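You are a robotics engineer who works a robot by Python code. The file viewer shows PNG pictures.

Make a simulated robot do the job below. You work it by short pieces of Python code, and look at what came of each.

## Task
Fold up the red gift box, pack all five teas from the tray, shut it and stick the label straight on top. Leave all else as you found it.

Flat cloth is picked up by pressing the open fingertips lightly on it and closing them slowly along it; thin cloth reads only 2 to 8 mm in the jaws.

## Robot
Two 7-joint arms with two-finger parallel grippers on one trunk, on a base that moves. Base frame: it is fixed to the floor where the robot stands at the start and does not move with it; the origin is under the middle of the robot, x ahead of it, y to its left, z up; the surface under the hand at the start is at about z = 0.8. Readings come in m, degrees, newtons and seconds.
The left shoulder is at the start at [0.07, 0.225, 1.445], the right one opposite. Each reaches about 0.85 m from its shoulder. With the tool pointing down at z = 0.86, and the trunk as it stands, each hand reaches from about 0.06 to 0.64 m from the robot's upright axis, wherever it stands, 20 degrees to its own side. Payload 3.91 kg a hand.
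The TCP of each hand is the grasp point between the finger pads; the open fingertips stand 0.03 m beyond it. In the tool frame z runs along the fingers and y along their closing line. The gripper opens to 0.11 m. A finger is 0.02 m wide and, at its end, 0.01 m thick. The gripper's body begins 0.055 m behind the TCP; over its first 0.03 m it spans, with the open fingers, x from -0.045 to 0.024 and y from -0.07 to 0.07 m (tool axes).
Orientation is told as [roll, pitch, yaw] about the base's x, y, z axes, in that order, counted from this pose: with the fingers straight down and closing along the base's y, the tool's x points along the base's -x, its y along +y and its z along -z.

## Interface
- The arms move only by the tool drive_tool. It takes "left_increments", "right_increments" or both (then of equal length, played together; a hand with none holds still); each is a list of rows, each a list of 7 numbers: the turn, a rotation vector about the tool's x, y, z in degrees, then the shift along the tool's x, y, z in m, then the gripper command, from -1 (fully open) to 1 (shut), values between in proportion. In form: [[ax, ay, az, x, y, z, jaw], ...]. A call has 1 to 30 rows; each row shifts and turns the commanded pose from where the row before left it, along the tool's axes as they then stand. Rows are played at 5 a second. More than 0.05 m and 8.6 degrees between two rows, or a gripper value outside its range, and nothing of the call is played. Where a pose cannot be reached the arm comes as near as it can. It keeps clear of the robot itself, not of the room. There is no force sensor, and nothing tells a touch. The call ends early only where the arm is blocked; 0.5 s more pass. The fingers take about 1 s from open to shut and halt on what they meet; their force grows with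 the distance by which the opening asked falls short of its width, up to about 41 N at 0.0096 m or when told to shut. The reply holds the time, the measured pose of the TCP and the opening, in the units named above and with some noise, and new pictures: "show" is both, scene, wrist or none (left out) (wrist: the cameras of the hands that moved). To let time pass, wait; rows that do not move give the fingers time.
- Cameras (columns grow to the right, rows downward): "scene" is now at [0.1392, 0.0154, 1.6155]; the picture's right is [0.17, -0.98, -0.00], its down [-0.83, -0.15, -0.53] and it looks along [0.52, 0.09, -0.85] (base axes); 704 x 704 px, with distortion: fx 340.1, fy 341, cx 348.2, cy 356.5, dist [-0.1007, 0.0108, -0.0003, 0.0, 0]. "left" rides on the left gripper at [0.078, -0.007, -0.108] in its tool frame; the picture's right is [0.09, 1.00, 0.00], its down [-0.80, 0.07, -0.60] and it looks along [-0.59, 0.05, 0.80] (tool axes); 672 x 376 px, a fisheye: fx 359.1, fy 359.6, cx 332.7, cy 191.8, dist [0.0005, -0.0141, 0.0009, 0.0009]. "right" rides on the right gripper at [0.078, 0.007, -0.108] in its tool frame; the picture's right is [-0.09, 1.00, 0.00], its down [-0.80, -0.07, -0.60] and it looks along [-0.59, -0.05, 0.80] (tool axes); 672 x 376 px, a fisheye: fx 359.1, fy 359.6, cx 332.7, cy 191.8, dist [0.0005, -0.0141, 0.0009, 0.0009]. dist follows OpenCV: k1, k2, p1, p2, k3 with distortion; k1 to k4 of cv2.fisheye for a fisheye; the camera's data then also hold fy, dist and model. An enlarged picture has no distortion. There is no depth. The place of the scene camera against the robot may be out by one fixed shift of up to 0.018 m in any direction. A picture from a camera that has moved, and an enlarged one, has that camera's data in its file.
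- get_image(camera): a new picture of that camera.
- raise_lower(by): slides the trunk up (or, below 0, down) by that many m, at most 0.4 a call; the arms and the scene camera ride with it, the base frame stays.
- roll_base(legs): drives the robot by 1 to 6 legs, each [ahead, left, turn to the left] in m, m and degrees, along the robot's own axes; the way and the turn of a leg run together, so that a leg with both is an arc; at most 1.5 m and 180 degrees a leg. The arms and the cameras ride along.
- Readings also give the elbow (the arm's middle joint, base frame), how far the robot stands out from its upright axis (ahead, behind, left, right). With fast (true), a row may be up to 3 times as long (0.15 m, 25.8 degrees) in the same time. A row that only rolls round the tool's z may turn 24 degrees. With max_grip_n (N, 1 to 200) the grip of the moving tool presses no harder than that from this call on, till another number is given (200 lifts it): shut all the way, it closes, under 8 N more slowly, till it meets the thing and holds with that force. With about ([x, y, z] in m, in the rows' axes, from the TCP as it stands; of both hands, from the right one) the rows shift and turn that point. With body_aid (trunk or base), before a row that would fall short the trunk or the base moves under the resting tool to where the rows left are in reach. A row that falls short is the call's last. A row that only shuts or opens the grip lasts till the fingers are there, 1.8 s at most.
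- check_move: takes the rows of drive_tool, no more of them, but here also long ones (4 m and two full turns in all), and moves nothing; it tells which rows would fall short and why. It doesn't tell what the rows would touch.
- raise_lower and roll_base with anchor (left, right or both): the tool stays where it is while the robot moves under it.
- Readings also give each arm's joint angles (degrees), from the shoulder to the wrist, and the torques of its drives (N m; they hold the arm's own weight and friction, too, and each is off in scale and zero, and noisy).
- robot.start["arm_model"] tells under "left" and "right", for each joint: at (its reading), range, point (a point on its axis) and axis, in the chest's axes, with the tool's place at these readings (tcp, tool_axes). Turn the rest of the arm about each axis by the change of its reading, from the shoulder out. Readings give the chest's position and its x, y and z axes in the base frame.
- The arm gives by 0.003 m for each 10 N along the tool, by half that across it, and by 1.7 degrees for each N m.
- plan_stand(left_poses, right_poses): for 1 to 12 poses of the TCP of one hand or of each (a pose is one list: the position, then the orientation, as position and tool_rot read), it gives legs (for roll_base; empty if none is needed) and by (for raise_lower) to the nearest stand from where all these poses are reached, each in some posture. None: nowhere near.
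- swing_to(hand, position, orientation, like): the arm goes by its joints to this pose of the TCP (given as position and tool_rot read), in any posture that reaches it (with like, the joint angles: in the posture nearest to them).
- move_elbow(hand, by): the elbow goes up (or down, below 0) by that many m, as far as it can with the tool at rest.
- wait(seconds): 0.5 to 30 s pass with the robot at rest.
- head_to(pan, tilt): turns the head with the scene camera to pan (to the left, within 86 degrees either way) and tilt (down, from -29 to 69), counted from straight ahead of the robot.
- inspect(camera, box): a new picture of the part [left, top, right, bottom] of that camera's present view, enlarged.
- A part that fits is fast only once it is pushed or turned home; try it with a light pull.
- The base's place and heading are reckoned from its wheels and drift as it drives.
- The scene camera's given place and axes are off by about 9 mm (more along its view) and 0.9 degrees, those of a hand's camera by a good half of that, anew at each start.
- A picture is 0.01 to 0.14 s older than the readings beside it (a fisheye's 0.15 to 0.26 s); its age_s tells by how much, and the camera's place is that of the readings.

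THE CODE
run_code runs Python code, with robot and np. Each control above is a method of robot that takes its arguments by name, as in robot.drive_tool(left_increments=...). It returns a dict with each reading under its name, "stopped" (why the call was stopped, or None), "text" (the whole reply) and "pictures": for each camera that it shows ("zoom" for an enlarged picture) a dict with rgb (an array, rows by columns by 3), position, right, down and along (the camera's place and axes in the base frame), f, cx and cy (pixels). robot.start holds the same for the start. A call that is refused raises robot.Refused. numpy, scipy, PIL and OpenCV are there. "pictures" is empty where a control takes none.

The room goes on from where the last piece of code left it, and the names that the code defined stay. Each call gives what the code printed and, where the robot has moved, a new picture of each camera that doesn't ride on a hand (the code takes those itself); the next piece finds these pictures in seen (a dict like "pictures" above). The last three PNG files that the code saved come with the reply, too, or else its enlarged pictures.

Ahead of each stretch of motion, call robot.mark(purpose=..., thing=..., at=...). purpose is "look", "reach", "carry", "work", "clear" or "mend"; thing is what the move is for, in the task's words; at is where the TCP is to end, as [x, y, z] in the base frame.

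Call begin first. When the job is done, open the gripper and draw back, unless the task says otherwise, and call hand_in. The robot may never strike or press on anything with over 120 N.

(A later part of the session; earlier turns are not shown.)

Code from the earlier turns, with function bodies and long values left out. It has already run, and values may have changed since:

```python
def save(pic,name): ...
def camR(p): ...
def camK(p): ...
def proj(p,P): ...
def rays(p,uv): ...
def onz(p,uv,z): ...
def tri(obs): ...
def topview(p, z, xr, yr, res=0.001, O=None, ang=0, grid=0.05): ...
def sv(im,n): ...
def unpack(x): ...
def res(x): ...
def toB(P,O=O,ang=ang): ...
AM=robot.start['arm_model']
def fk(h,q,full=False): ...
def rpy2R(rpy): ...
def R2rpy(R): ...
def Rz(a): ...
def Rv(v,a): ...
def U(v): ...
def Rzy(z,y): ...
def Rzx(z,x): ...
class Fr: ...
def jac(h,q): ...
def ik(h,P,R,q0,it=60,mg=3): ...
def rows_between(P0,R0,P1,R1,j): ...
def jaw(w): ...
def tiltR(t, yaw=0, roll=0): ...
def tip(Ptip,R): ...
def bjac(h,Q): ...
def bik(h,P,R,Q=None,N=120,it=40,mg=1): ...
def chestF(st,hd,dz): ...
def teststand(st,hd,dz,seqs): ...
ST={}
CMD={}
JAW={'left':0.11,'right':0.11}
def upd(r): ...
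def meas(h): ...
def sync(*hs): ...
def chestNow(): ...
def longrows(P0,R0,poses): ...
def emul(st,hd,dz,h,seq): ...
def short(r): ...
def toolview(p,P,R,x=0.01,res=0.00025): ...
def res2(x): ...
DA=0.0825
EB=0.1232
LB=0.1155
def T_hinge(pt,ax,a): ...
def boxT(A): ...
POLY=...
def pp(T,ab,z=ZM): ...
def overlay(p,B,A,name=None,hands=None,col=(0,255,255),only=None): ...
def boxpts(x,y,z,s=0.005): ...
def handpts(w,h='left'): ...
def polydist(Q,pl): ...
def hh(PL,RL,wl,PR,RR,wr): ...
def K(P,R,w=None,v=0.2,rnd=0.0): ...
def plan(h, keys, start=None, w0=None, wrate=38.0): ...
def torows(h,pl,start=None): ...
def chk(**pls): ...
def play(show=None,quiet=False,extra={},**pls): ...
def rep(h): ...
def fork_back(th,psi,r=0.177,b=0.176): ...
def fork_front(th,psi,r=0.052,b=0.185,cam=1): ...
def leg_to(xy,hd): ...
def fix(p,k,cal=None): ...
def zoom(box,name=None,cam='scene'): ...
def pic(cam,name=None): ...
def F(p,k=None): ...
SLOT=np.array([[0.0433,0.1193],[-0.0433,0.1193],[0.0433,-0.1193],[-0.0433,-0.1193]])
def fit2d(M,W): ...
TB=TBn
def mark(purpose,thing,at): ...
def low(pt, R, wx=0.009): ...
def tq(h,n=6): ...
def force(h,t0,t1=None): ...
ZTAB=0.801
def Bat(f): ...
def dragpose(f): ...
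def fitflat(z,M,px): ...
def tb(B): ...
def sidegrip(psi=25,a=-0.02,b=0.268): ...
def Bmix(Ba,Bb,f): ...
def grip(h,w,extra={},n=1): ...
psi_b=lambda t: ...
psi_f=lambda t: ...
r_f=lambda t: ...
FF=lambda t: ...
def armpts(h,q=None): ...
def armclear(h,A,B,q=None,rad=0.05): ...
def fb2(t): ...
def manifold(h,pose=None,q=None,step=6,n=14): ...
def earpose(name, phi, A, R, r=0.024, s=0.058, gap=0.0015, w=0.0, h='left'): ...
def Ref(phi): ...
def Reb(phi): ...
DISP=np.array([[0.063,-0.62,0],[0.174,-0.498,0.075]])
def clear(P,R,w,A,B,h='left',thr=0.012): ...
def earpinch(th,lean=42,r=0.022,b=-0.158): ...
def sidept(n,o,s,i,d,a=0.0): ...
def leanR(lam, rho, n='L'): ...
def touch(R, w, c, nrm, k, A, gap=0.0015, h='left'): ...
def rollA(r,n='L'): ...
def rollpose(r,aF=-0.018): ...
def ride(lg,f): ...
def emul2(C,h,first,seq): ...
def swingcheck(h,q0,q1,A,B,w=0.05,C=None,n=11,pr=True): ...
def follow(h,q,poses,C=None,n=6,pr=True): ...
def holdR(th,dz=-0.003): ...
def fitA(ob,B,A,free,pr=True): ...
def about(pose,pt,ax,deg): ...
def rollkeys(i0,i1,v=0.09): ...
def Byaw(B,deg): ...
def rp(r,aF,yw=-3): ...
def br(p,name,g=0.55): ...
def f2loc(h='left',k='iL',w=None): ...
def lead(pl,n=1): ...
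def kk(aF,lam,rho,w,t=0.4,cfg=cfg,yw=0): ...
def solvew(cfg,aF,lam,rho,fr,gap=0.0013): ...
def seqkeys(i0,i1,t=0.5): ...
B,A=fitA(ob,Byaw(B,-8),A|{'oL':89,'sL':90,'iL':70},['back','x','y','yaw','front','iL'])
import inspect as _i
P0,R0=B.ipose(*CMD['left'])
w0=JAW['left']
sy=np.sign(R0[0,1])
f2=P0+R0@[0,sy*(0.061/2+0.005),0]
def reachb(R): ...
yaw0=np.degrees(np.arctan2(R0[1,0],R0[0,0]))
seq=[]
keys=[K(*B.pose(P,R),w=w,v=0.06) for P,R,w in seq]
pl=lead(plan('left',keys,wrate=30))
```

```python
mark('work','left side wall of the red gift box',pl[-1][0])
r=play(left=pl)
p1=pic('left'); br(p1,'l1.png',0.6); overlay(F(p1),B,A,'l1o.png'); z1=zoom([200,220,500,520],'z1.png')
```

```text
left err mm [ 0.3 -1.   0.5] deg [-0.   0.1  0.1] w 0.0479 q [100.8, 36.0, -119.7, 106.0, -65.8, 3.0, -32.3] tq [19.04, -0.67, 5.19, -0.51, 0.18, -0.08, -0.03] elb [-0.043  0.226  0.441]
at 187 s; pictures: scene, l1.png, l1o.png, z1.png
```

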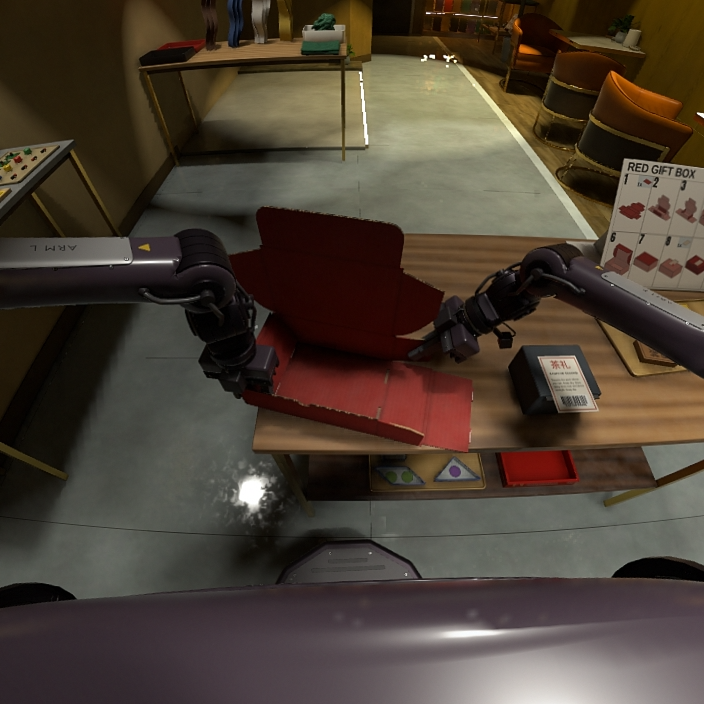

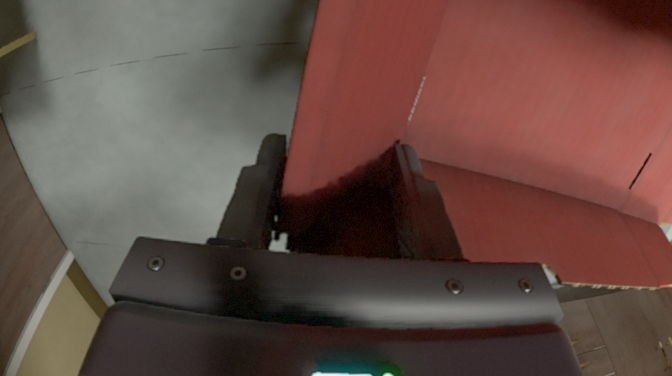

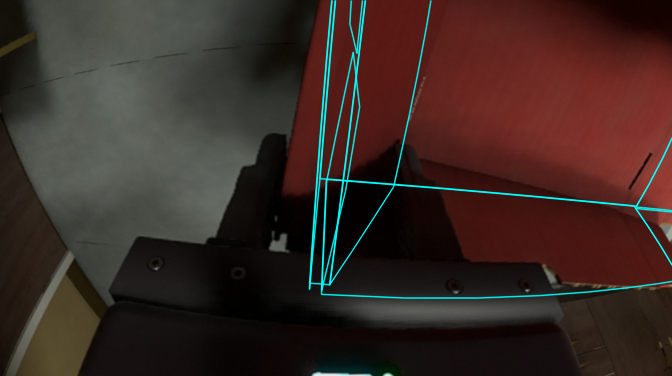

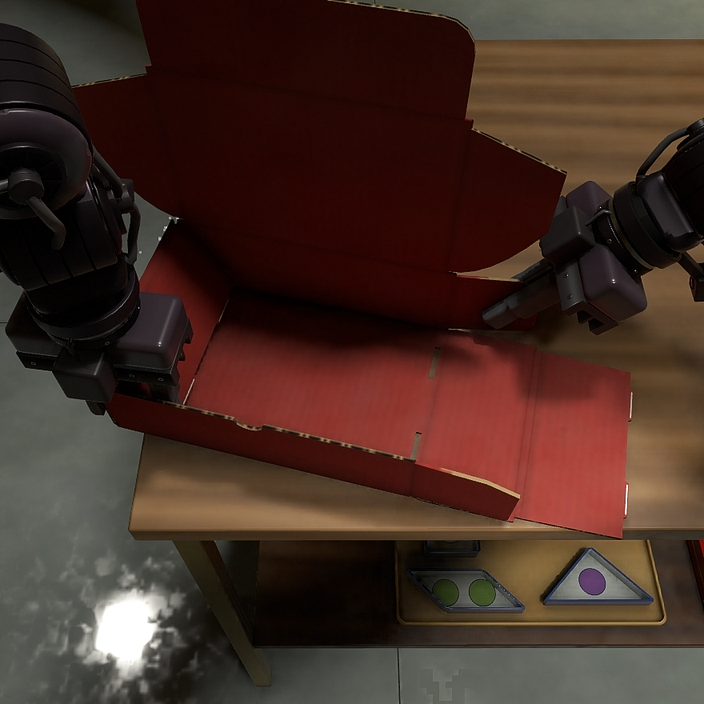

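```python
print(POLY['iR'],POLY['iL'],POLY['sL'],POLY['efR'],POLY['front'],POLY['dR'],POLY['tuck'],POLY['lid'],sep='\n')
ob=[(z1,'base',(0.0433,-0.1193),(436,363)),(z1,'base',(-0.0433,-0.1193),(416,446)),(z1,'iR',(0.0433,-0.2885),(631,406)),(z1,'iR',(-0.0433,-0.2885),(627,499)),
    (z1,'front',(-DA-0.078,-EB),(416,462)),(p1,'base',(-0.0433,-0.1193),(640,171))]
B,A=fitA(ob,B,A,['x','y','yaw','front'])
overlay(F(p1),B,A,'l1o.png'); overlay(F(z1),B,A,'z1o.png')
print(B.ipose(*meas('left')))
```

```text
[(-0.079, -0.212), (0.079, -0.212), (0.0765, -0.2865), (-0.0765, -0.2865)]
[(-0.079, 0.212), (0.079, 0.212), (0.0765, 0.2865), (-0.0765, 0.2865)]
[(-0.079, 0.204), (0.079, 0.204), (0.079, 0.212), (-0.079, 0.212)]
[(-0.0855, -0.1232), (-0.0855, -0.1995), (-0.1423, -0.1995), (-0.1544, -0.175), (-0.158, -0.1232)]
[(-0.0825, -0.1232), (-0.16, -0.1232), (-0.16, 0.1232), (-0.0825, 0.1232)]
[(0.162, -0.1155), (0.166, -0.131), (0.178, -0.147), (0.2, -0.165), (0.23, -0.184), (0.289, -0.184), (0.313, -0.1155)]
[(0.32, -0.111), (0.375, -0.11), (0.387, -0.105), (0.3917, -0.094), (0.3917, 0.094), (0.387, 0.105), (0.375, 0.11), (0.32, 0.111)]
[(0.161, -0.1155), (0.32, -0.1155), (0.32, 0.1155), (0.161, 0.1155)]
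(array([ 0.1343, -0.1181]), np.float64(-14.64)) z 0.8010 rp [0. 0.] {'back': 88.2, 'front': 84.8, 'efL': 94.7, 'lid': 2.4, 'ebL': 92.6, 'oL': 89.0, 'sL': 90.0, 'iL': 64.2} res [ 0 -1  0  4  1 -1  0  1  0  0  2 -4]
(array([-0.0772,  0.103 ,  0.0563]), array([[ 0.9932,  0.115 , -0.0189],
       [ 0.1149, -0.9934, -0.0039],
       [-0.0192,  0.0017, -0.9998]]))
at 187 s; pictures: l1o.png, z1o.png
```

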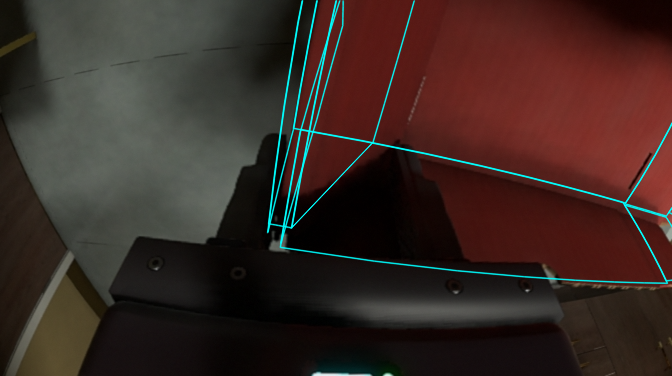

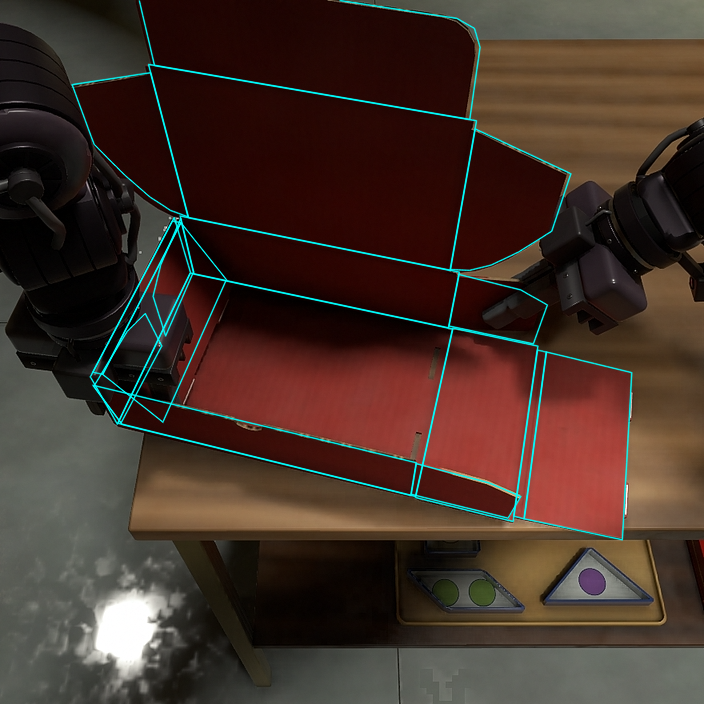

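```python
P0,R0=B.ipose(*CMD['left']); t0=tq('left'); t0r=tq('right')
f1=P0-R0[:,1]*0.024; print(f1)
Rw=np.diag([1.,-1,-1])
w=0.032; Pn=np.array([f1[0]+0.013,f1[1]+0.0005-w/2,0.039]); print(Pn,clear(Pn,Rw,w,A,B,'left',0.01))
pl=lead(plan('left',[K(*B.pose(Pn,Rw),w=w,v=0.018)]))
mark('work','left inner wall of the red gift box',pl[-1][0])
r=play(left=pl); rep('right'); print(force('left',t0),force('right',t0r))
p1=pic('left'); br(p1,'l1.png',0.6); z1=zoom([200,220,500,520]); overlay(F(z1),B,A,'z1o.png')
```

```text
[-0.0807  0.1275  0.0558]
[-0.0677  0.112   0.039 ] {'fing:base': 7.8, 'fing:front': 5.5, 'fing:efL': 5.2, 'fing:oL': 0.0, 'fing:sL': 0.8, 'fing:iL': 0.1, 'fing:table': 9.0}
left err mm [-1.5 -1.5  2.6] deg [ 0.   0.4 -0.1] w 0.0311 q [99.6, 35.4, -121.4, 103.1, -63.1, 2.1, -41.1] tq [16.56, 0.41, 3.96, -1.46, 0.46, -0.92, -0.05] elb [-0.044  0.223  0.435]
right err mm [-0.9 -3.4  2.8] deg [ 0.5 -0.3 -0.1] w 0.002 q [64.6, 51.4, -79.9, 84.0, -56.3, 20.5, 35.6] tq [13.17, 2.16, 4.22, 1.92, 0.07, 0.01, -0.02] elb [-0.074 -0.612  0.32 ]
[ 3.2511 -0.3285 -8.3675] [-0.6441  1.3012  0.515 ]
at 189 s; pictures: scene, l1.png, z1o.png
```

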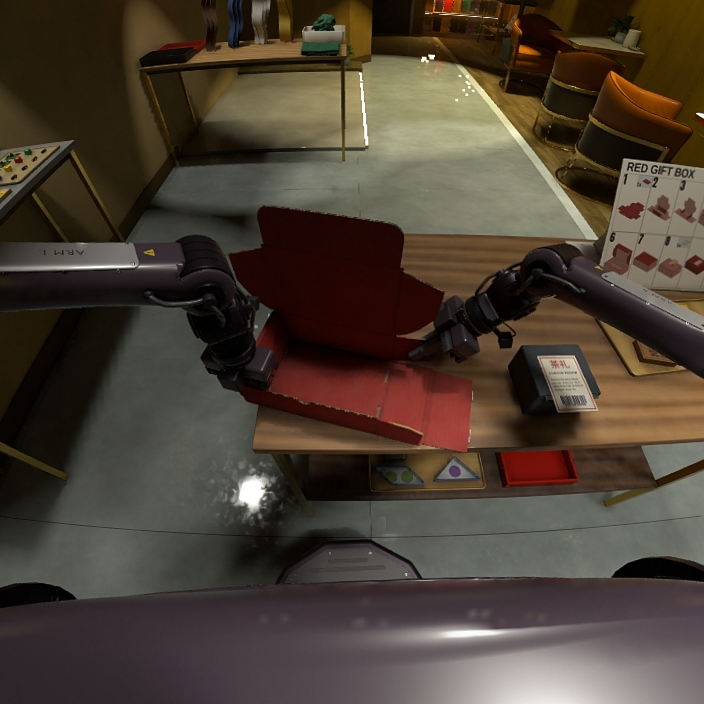

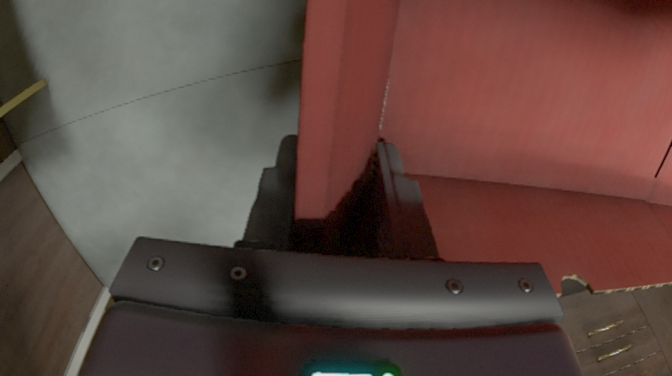

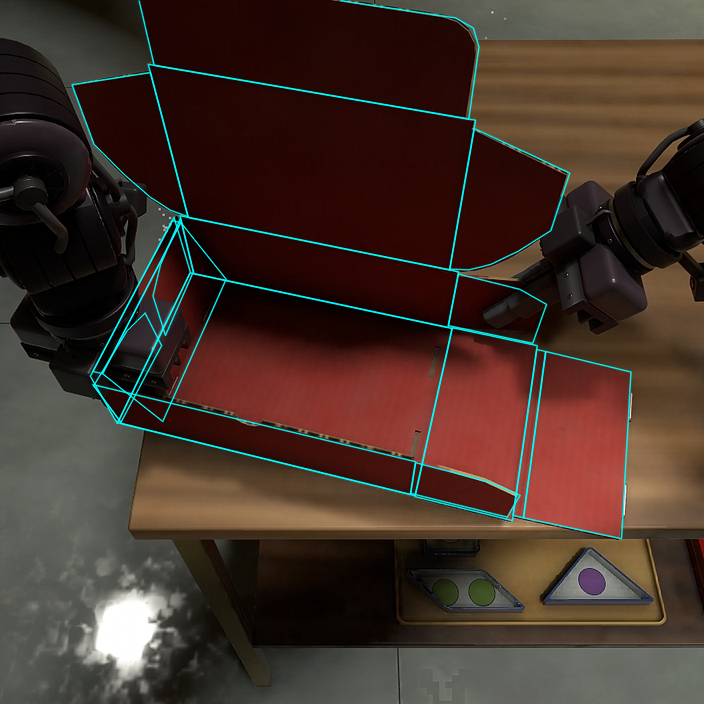

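```python
Pn=np.array([-0.0665,0.1227,0.046])
pl=lead(plan('left',[K(*B.pose(Pn,Rw),w=0.007,v=0.009)]))
r=play(left=pl+[pl[-1]],extra={'max_grip_n':20}); rep('right'); print(force('left',t0),force('right',t0r)); print(r['text'])
p1=pic('left'); br(p1,'l1.png',0.6); z1=zoom([230,280,350,420]); br(z1,'z1.png',0.6)
```

```text
left err mm [-0.3 -1.4 -0.3] deg [ 0.3 -0.1  0.1] w 0.0091 q [100.3, 36.6, -121.5, 103.0, -63.8, 2.3, -42.3] tq [20.22, 0.11, 5.92, -0.8, 0.65, -0.12, 0.06] elb [-0.046  0.226  0.438]
right err mm [ 0.9 -4.7  3.1] deg [ 1.  -0.3 -0.1] w 0.002 q [64.3, 51.7, -79.7, 84.2, -56.0, 20.8, 35.6] tq [13.03, 2.17, 4.16, 1.96, -0.03, -0.11, 0.02] elb [-0.079 -0.615  0.32 ]
[0.9491 0.1952 2.4079] [-0.7764  1.3131  0.3435]
clock: 191.8
left_position: [0.5969, 0.3653, 0.8467]
left_tool_rot: [-0.3, -0.1, 145.8]
left_gripper_width: 0.0091
left_joint angles: [100.3, 36.6, -121.5, 103.0, -63.8, 2.3, -42.3]
left_joint torques: [20.22, 0.11, 5.92, -0.8, 0.65, -0.12, 0.06]
left_elbow: [0.5293, 0.6123, 1.2393]
right_position: [0.5612, 0.0265, 0.8476]
right_tool_rot: [2.2, -41.5, 67.0]
right_gripper_width: 0.002
right_joint angles: [64.3, 51.7, -79.7, 84.2, -56.0, 20.8, 35.6]
right_joint torques: [13.03, 2.17, 4.16, 1.96, -0.03, -0.11, 0.02]
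right_elbow: [0.2154, -0.1682, 1.1205]
left joints allow a turn about the tool's z of: [140.0, -220.0]
trunk travel left (down, up): [-0.701, 0.239]
robot x, y, heading: [0.1122, 0.3334, -17.1]
stands out: [0.579, 0.265, 0.468, 0.519]
chest position: [0.1116, 0.3351, 1.2045]
chest axes: [[0.955, -0.2967, -0.0039], [0.2967, 0.955, 0.0001], [0.0037, -0.0012, 1.0]]
head pan, tilt: [-3.1, 54.9]
at 192 s; pictures: scene, l1.png, z1.png
```

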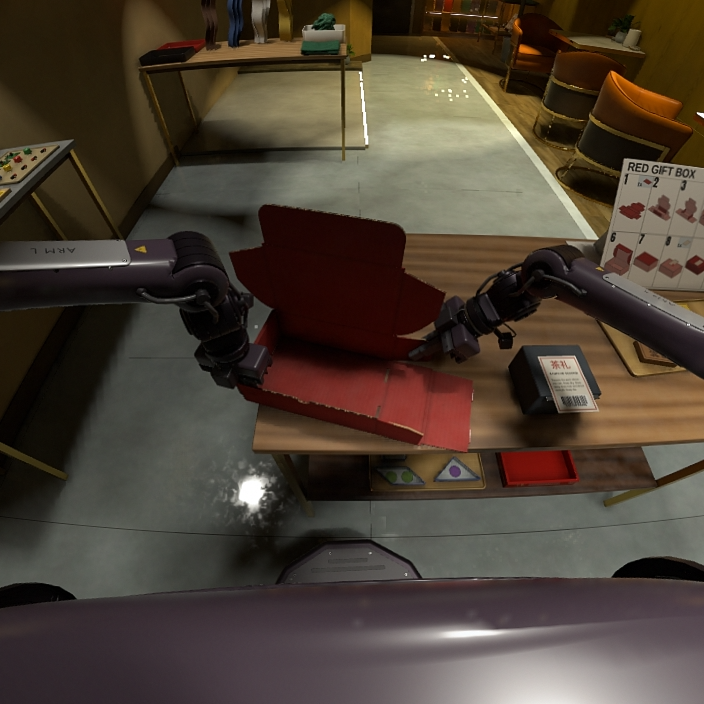

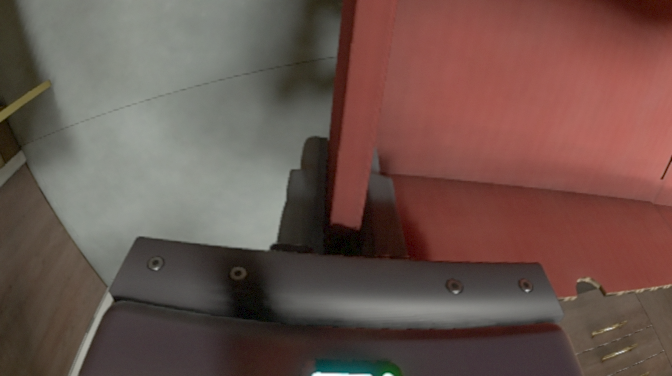

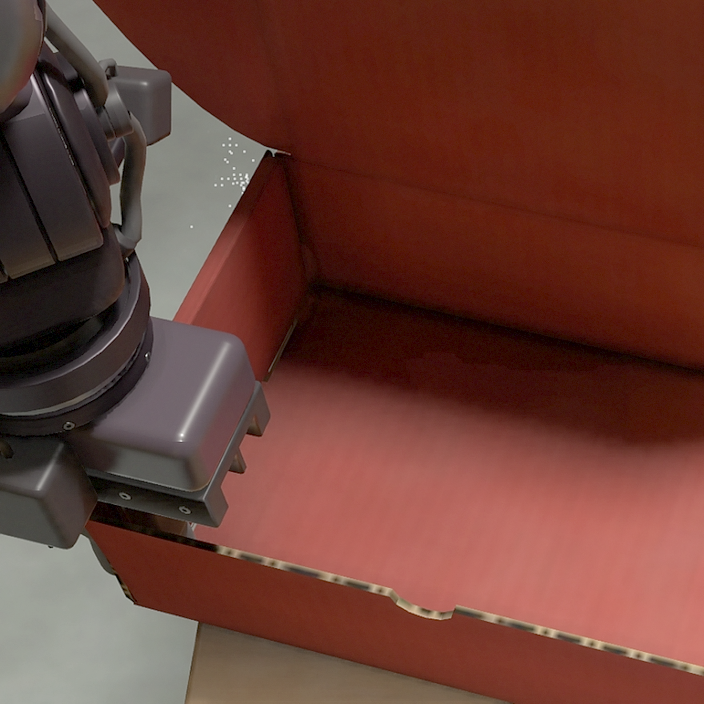

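```python
z2=zoom([260,320,300,360]); br(z2,'z2.png',0.45)
z3=zoom([300,0,430,130],cam='left'); br(z3,'z3.png',0.7)
z4=zoom([360,350,420,410]); br(z4,'z4.png',0.6)
```

```text
at 192 s; pictures: z2.png, z3.png, z4.png
```

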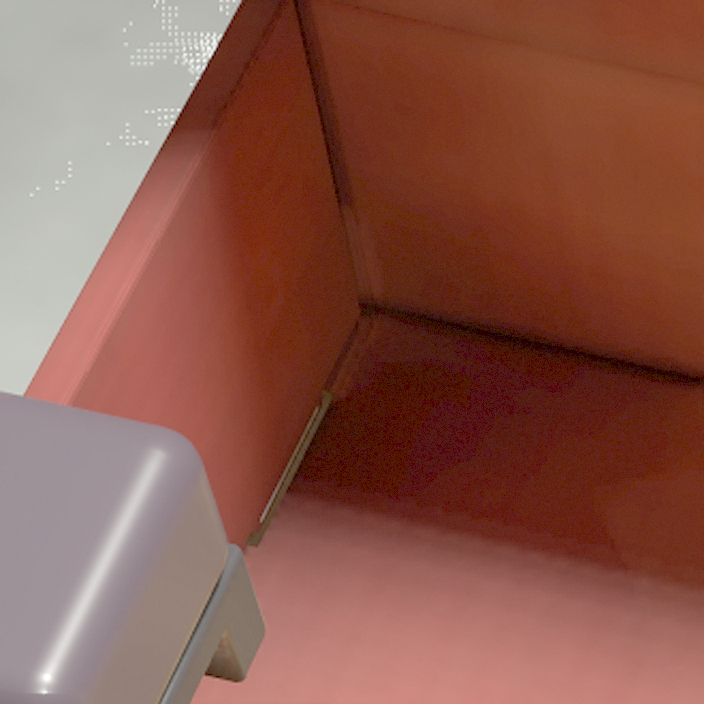

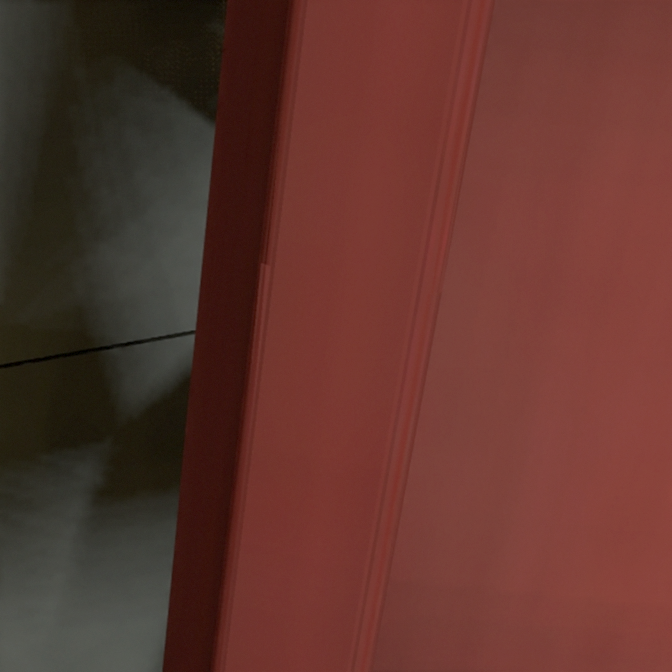

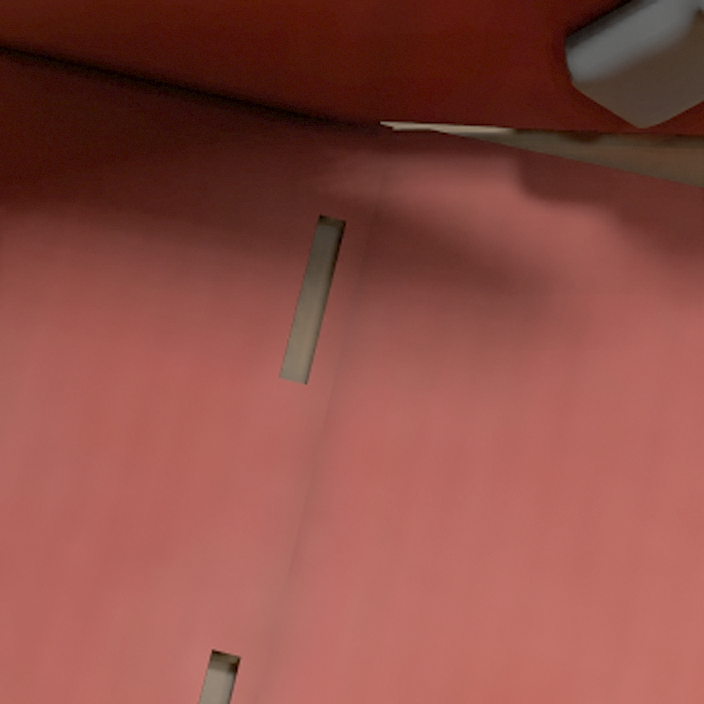

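```python
z1=zoom([200,220,500,520],'z1.png')
print(POLY['oR'],POLY['ebR'],DISP)
def TBF(x,y,yaw): return Fr(TB.p([x,y,0])*[1,1,0]+[0,0,ZTAB],TB.ang+yaw)
B1=TBF(0.18,-0.15,5); print(tb(B1),B1.o,B.o)
def RR(lam,psi=0):  # right hand: wrist leans outward by lam; psi=0 jaws along a, camera outward; psi=90 camera to the front, jaws along b
    return Rv([1,0,0],lam)@Rz(-psi)@leanR(0,0,'R')
print(RR(40).round(2),RR(0,90).round(2),B.ipose(*CMD['right']))
seq=[tip([0,-0.125,0.012],RR(0)),tip([-0.035,-0.215,0.012],RR(0)),tip([0,-0.067,0.012],RR(0)),tip([0,-0.2,0.012],RR(0)),tip([0,-0.26,0.04],RR(42)),tip([0,-0.2,0.1],RR(40,45)),tip([0,-0.12,0.13],RR(30,90)),tip([0,-0.1,0.07],RR(10,90)),tip([0,-0.123,0.015],RR(0,90))]
g=B1.pose(*B.ipose(*CMD['right'])); g=about(g,B1.p([DA,-EB,0]),[0,0,1],-19.6)
print(robot.check_move(right_increments=longrows(*CMD['right'],[g]+[B1.pose(*s) for s in seq]))['text'])
follow('right',ST['right_joint angles'],[g]+[B1.pose(*s) for s in seq])
print(AM['right']['range'])
```

```text
[(-0.0833, -0.127), (0.0833, -0.127), (0.0833, -0.204), (-0.0833, -0.204)] [(0.0855, -0.1232), (0.0855, -0.1995), (0.1423, -0.1995), (0.1544, -0.175), (0.158, -0.1232)] [[ 0.063 -0.62   0.   ]
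 [ 0.174 -0.498  0.075]]
(array([ 0.18, -0.15]), np.float64(5.0)) [0.6153 0.1824 0.801 ] [0.583  0.2278 0.801 ]
[[-0.   -1.    0.  ]
 [-0.77  0.    0.64]
 [-0.64  0.   -0.77]] [[-1.  0.  0.]
 [ 0.  1.  0.]
 [ 0.  0. -1.]] (array([ 0.0921, -0.1753,  0.0435]), array([[ 0.1519, -0.9745, -0.1651],
       [-0.7451, -0.2227,  0.6287],
       [-0.6494,  0.0275, -0.7599]]))
every row is in reach
    -> [ 74.  33. -88.  50. -62.  32.  24.] e 0.000 m 22 [-0.01 -0.53  0.33]
    -> [ 82.  24. -96.  74. -79.  -4.  48.] e 0.000 m 5 [ 0.01 -0.49  0.36]
    -> [ 82.  41. -97.  87. -78.  -5.  43.] e 0.000 m 6 [-0.03 -0.57  0.37]
    -> [ 82.  15. -96.  69. -80.  -4.  52.] e 0.000 m 4 [ 0.02 -0.45  0.36]
    -> [ 83.  34. -97.  77. -78.  -3.  40.] e 0.000 m 6 [-0.01 -0.54  0.37]
    -> [ 75.  51. -90.  63. -68.  38.  11.] e 0.000 m 16 [-0.06 -0.61  0.35]
    -> [ 73.  52. -75.  76. -74.  27.  67.] e 0.000 m 10 [-0.07 -0.61  0.35]
    -> [ 75.  42. -69.  83. -81.  12. 128.] e 0.000 m 3 [-0.03 -0.57  0.35]
    -> [ 81.  29. -84.  79. -83.  -2. 136.] e 0.000 m 1 [ 0.   -0.51  0.36]
    -> [ 79.  24. -90.  73. -82.  -8. 136.] e 0.000 m 2 [ 0.01 -0.49  0.35]
[[-66.0, 170.0], [-23.0, 147.0], [-147.0, 147.0], [2.0, 144.0], [-84.0, 84.0], [-115.0, 115.0], [-172.0, 172.0]]
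at 192 s; pictures: scene, z1.png
```

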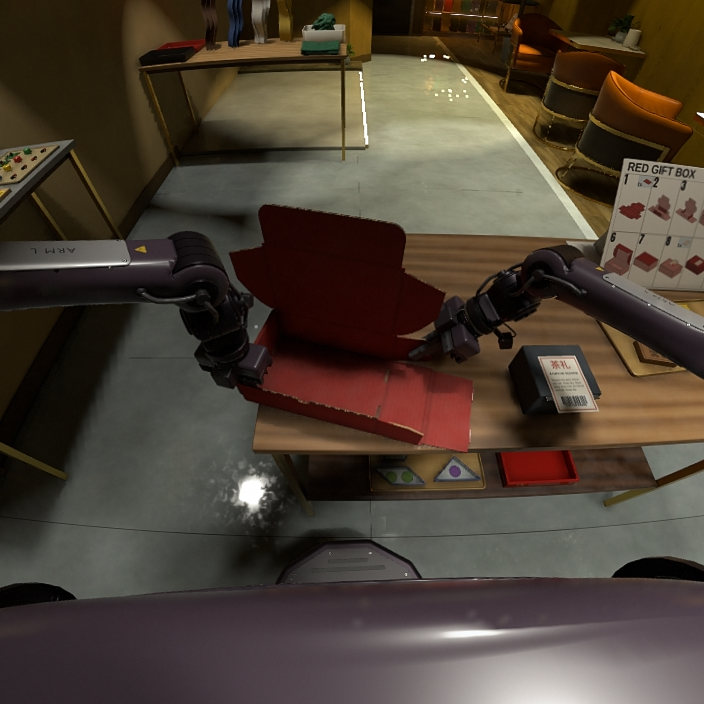

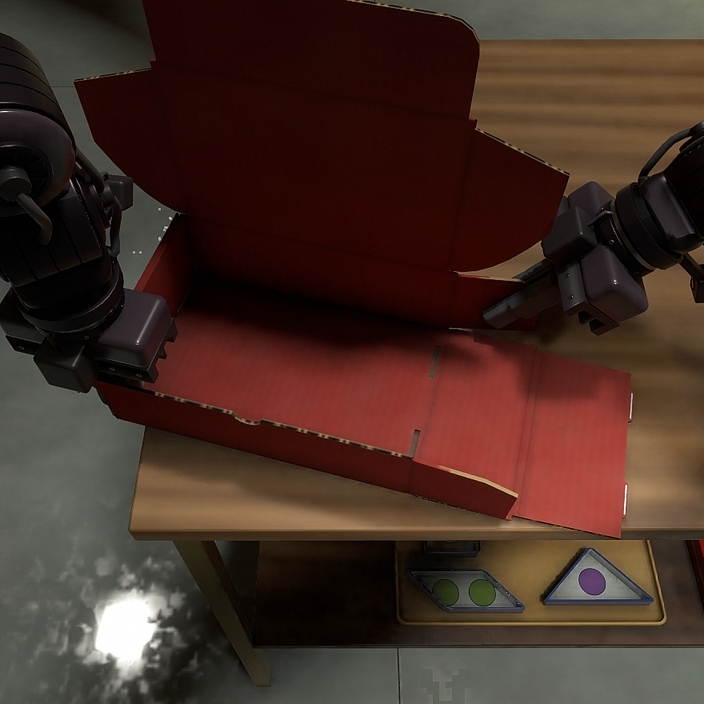

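```python
A|={'oL':90,'sL':90,'iL':90,'efL':90,'ebL':90}
ob=[(z1,'base',SLOT[2],(435,362)),(z1,'base',SLOT[3],(415,445)),(z1,'iR',(0.0433,-0.2885),(631,406)),(z1,'iR',(-0.0433,-0.2885),(625,499)),
    (z1,'front',(-0.16,-EB),(413,458)),(z1,'lid',(0.162,-LB),(454,271)),(z1,'dR',(0.289,-0.184),(568,174)),(z1,'dL',(0.289,0.184),(75,81)),(z1,'sL',(0.079,0.206),(177,215)),(z1,'front',(-0.16,0.011),(259,421))]
B,A=fitA(ob,B,A,['x','y','yaw','front','back','lid'])
GL=B.ipose(*CMD['left']); print(GL, B.ipose(*meas('left'))[0])
B1=TBF(0.165,-0.15,6)
def Bmix(Ba,Bb,f): return Fr(Ba.o*(1-f)+Bb.o*f,Ba.ang*(1-f)+Bb.ang*f)
hR=CMD['right'][0]-B.p([DA,-EB,0]); RRt=CMD['right'][1]
ss=lambda x:0.5-0.5*np.cos(np.pi*x)
N=10
pL=[(*Bmix(B,B1,ss(f)).pose(*GL),JAW['left']) for f in np.arange(1,N+1)/N]
pR=[(Bmix(B,B1,ss(f)).p([DA,-EB,0])+hR,RRt,JAW['right']) for f in np.arange(1,N+1)/N]
print(chk(left=pL,right=pR))
```

```text
(array([ 0.1382, -0.1182]), np.float64(-15.37)) z 0.8010 rp [0. 0.] {'back': 91.1, 'front': 84.3, 'efL': 90.0, 'lid': -1.3, 'ebL': 90.0, 'oL': 90.0, 'sL': 90.0, 'iL': 90.0} res [  1  -2   0   2   1  -1   0   0   1   2  -4   0   3   0  -1   0   1   2 -25  -7]
(array([-0.0719,  0.121 ,  0.046 ]), array([[ 0.9999,  0.0128,  0.    ],
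       [ 0.0128, -0.9999,  0.    ],
       [ 0.    ,  0.    , -1.    ]])) [-0.0714  0.1197  0.0457]
every row is in reach
at 192 s; pictures: scene
```

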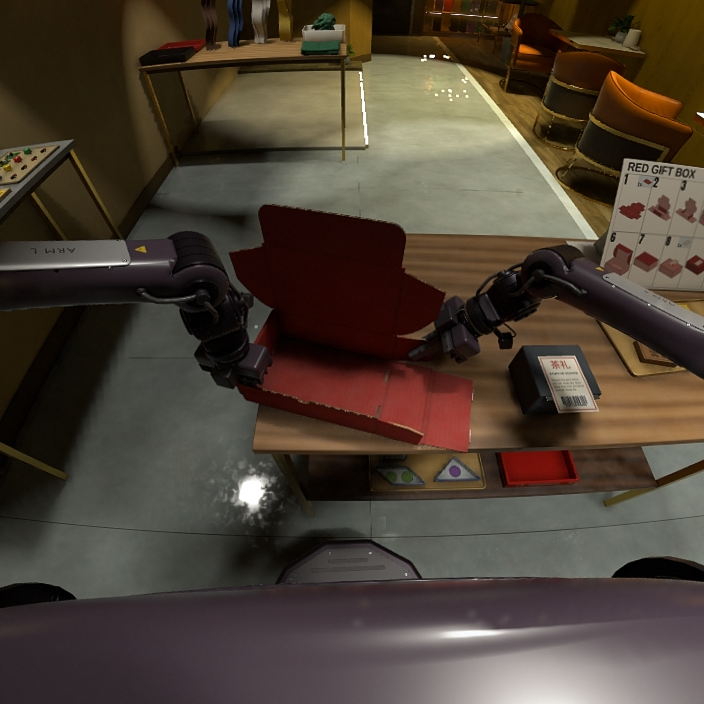

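```python
ob[-1]=(z1,'front',(-0.16,-0.011),(259,421))
B,A=fitA(ob,B,A,['x','y','yaw','front','back','lid'])
GL=B.ipose(*CMD['left']); print(GL[0])
hR=CMD['right'][0]-B.p([DA,-EB,0]); RRt=CMD['right'][1]
pL=[(*Bmix(B,B1,ss(f)).pose(*GL),JAW['left']) for f in np.arange(1,N+1)/N]
pR=[(Bmix(B,B1,ss(f)).p([DA,-EB,0])+hR,RRt,JAW['right']) for f in np.arange(1,N+1)/N]
mark('carry','red gift box',pL[-1][0])
r=play(left=pL,right=pR); B=B1
if not r['stopped']:
    t0=tq('left')
    P,R=CMD['left']; mark('work','left wall of the red gift box, tabs into their slots',P-[0,0,0.011])
    r=play(left=plan('left',[K(P-[0,0,0.011],R,v=0.012)])); print(force('left',t0))
z1=zoom([200,200,500,500]); overlay(F(z1),B,A,'z1o.png')
c=proj(F(pic('scene')),B.p([0.043,0.119,0.0]))[0]; z2=zoom([c[0]-25,c[1]-30,c[0]+25,c[1]+20]); br(z2,'z2.png',0.45)
```

```text
(array([ 0.1389, -0.1178]), np.float64(-15.54)) z 0.8010 rp [0. 0.] {'back': 91.2, 'front': 84.4, 'efL': 90.0, 'lid': -1.3, 'ebL': 90.0, 'oL': 90.0, 'sL': 90.0, 'iL': 90.0} res [ 0 -2 -1  1  0 -1 -1  0  0  1 -5  0  2  0 -1 -1  1  1  2  0]
[-0.0727  0.1201  0.046 ]
left err mm [-0.4 -0.6  0.4] deg [ 0.5 -0.1 -0.2] w 0.0091 q [96.5, 30.3, -116.3, 104.9, -66.8, -0.5, -12.5] tq [19.73, -1.54, 6.53, -0.72, 0.77, -0.14, 0.09] elb [-0.026  0.199  0.426]
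right err mm [ 0.  -3.9  2.9] deg [ 0.6 -0.1  0.3] w 0.002 q [71.7, 37.6, -84.8, 58.1, -61.5, 29.2, 26.2] tq [14.4, -0.02, 3.46, 1.31, 0.59, -0.27, 0.05] elb [-0.026 -0.555  0.326]
left err mm [ 0.8 -0.6  5.4] deg [ 0.3 -0.4 -0.1] w 0.0093 q [95.7, 30.3, -116.6, 104.3, -66.0, -1.4, -12.9] tq [14.41, -0.88, 4.08, -0.54, 1.06, -0.06, 0.19] elb [-0.025  0.201  0.422]
[ -0.1735  -0.6216 -12.84  ]
at 196 s; pictures: scene, z1o.png, z2.png
```

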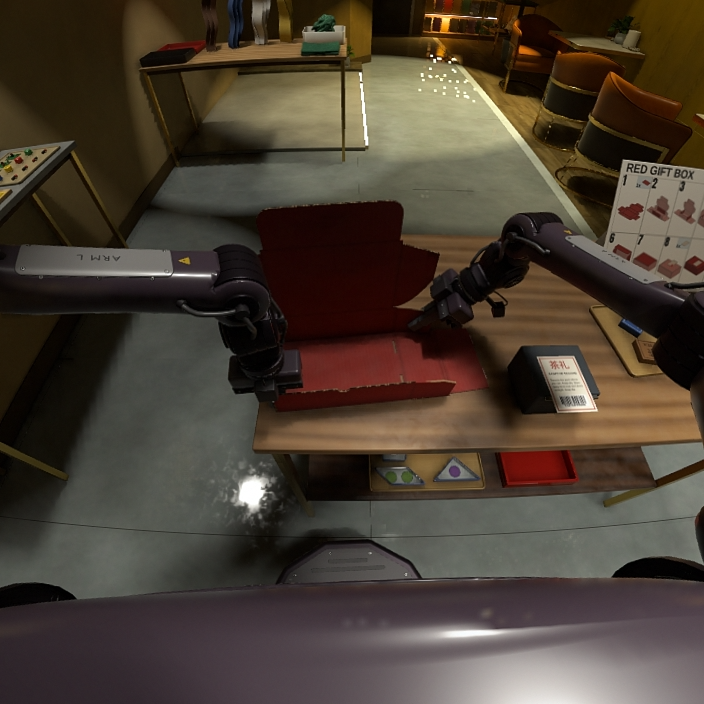

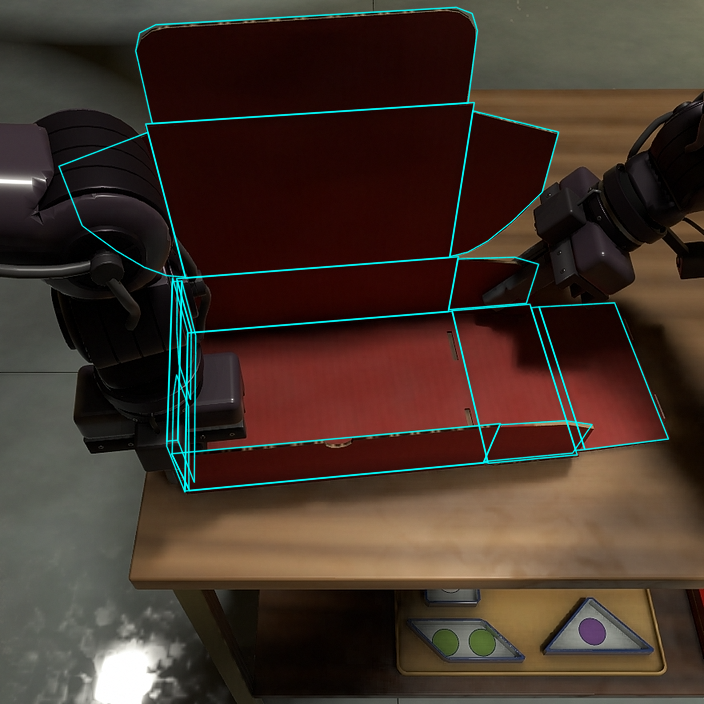

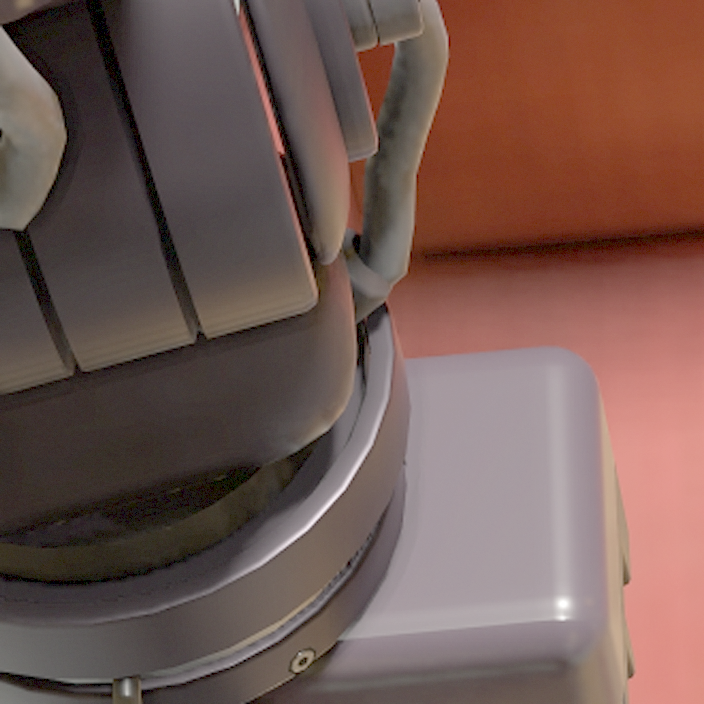

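```python
pr_=pic('right'); br(pr_,'r0.png',0.55); uv=proj(F(pr_),B.p([[0.043,0.119,0.003],[-0.043,0.119,0.003]])); print(uv)
c=uv.mean(0); z2=zoom([c[0]-60,c[1]-50,c[0]+60,c[1]+50],cam='right'); br(z2,'z2.png',0.5)
p1=pic('left'); br(p1,'l1.png',0.6)
```

```text
[[399.1164 205.5782]
 [468.9018 196.8317]]
at 196 s; pictures: r0.png, z2.png, l1.png
```

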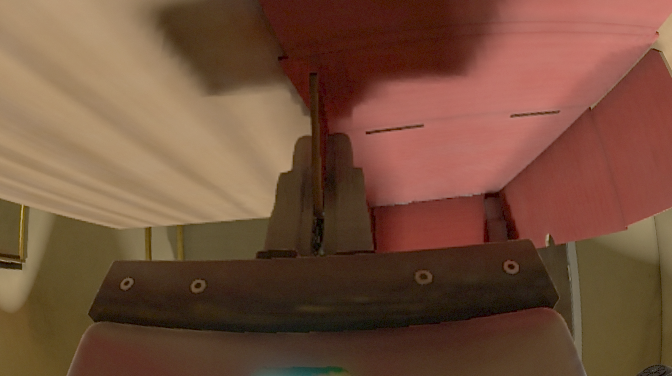

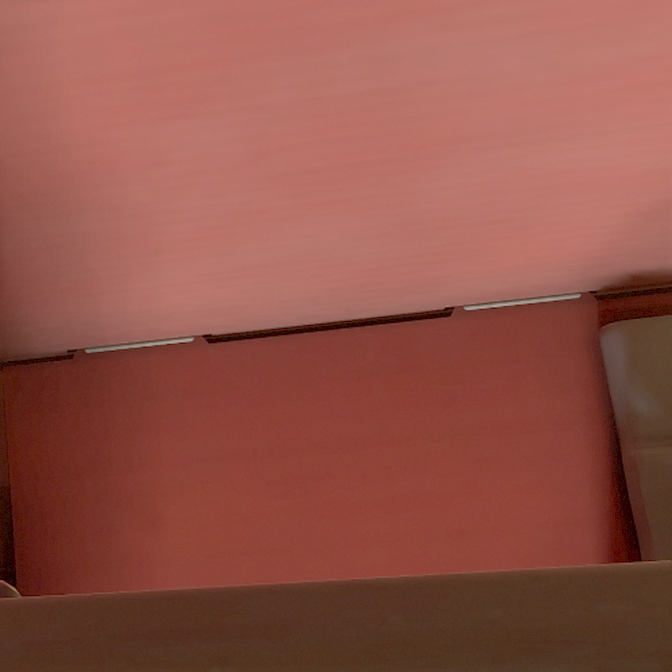

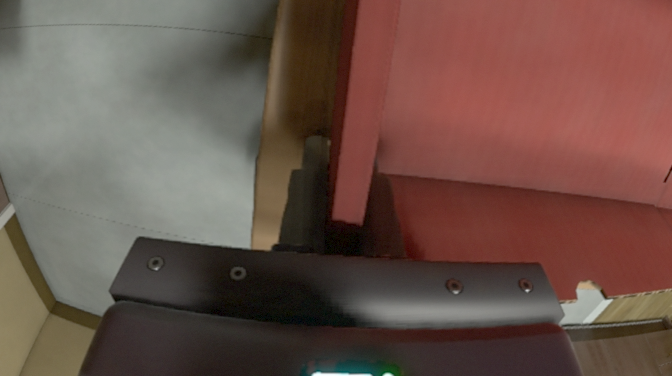

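```python
c=proj(F(pic('scene')),B.p([-0.043,-0.288,0.0]))[0]; z3=zoom([c[0]-15,c[1]-15,c[0]+15,c[1]+15]); br(z3,'z3.png',0.7)
print(proj(F(z3),B.p([[-0.043,-0.2865,0.0027],[-0.043,-0.2905,0.0027],[-0.03,-0.2865,0.0027]])))
c=uv[1]; z2=zoom([c[0]-24,c[1]-24,c[0]+24,c[1]+24],cam='right'); br(z2,'z2.png',0.5)
print(proj(F(z2),B.p([[-0.043,0.118,0.0027],[-0.043,0.118,0.0067],[-0.033,0.118,0.0027]])))
```

```text
[[349.5708 347.9868]
 [373.3871 345.8126]
 [323.2075 281.419 ]]
[[337.7069 337.7825]
 [341.9175 361.6501]
 [273.9396 345.0505]]
at 196 s; pictures: z3.png, z2.png
```

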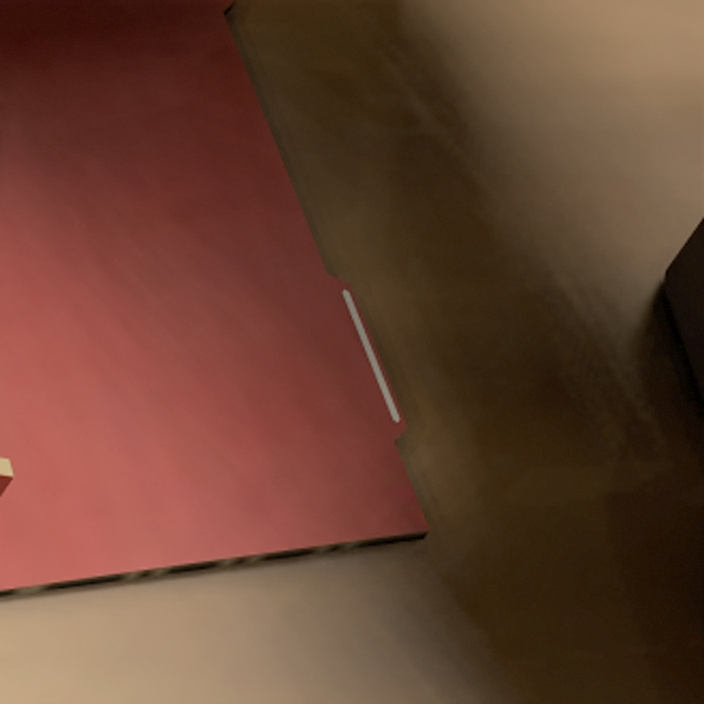

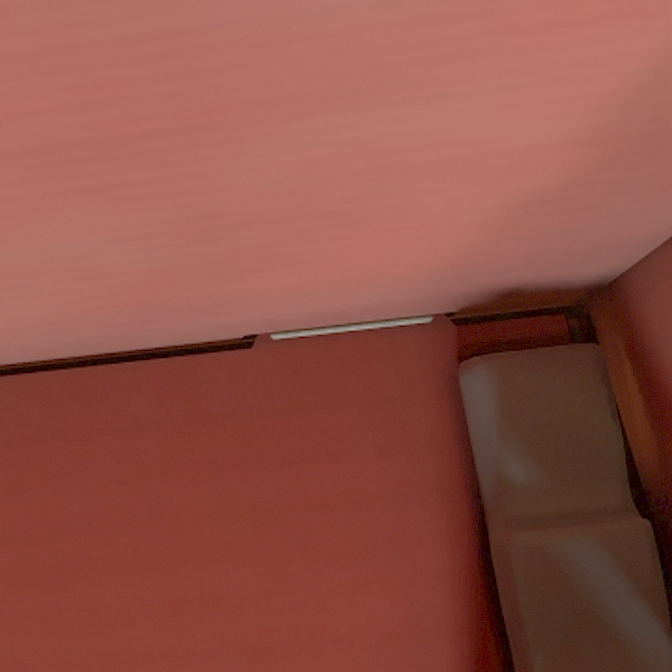

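```python
Pm,Rm=B.ipose(*meas('left')); print(Pm)
G1=(np.array([-0.048,Pm[1]+0.0005,0.046]),GL[1])
pl=lead(plan('left',[K(*B.pose(Pm+[0,0.0005,0],GL[1]),w=0.02)|{'t':0.6},K(*B.pose(*G1),v=0.04)]),2)
mark('work','left wall of the red gift box, check that the tabs hold',pl[-1][0])
play(left=pl)
z2=zoom([uv.mean(0)[0]-60,uv.mean(0)[1]-50,uv.mean(0)[0]+60,uv.mean(0)[1]+50],cam='right'); br(z2,'z2.png',0.5)
p1=pic('left'); br(p1,'l1.png',0.6); z1=zoom([200,200,500,500],'z1.png')
```

```text
[-0.0718  0.1198  0.0404]
left err mm [ 1.2 -3.1  1. ] deg [-0.3 -0.2 -0.1] w 0.0206 q [96.3, 29.6, -116.0, 100.0, -66.3, 1.1, -16.0] tq [20.34, 0.5, 5.49, -0.1, 0.08, -0.08, -0.01] elb [-0.025  0.195  0.427]
at 198 s; pictures: scene, z2.png, l1.png, z1.png
```

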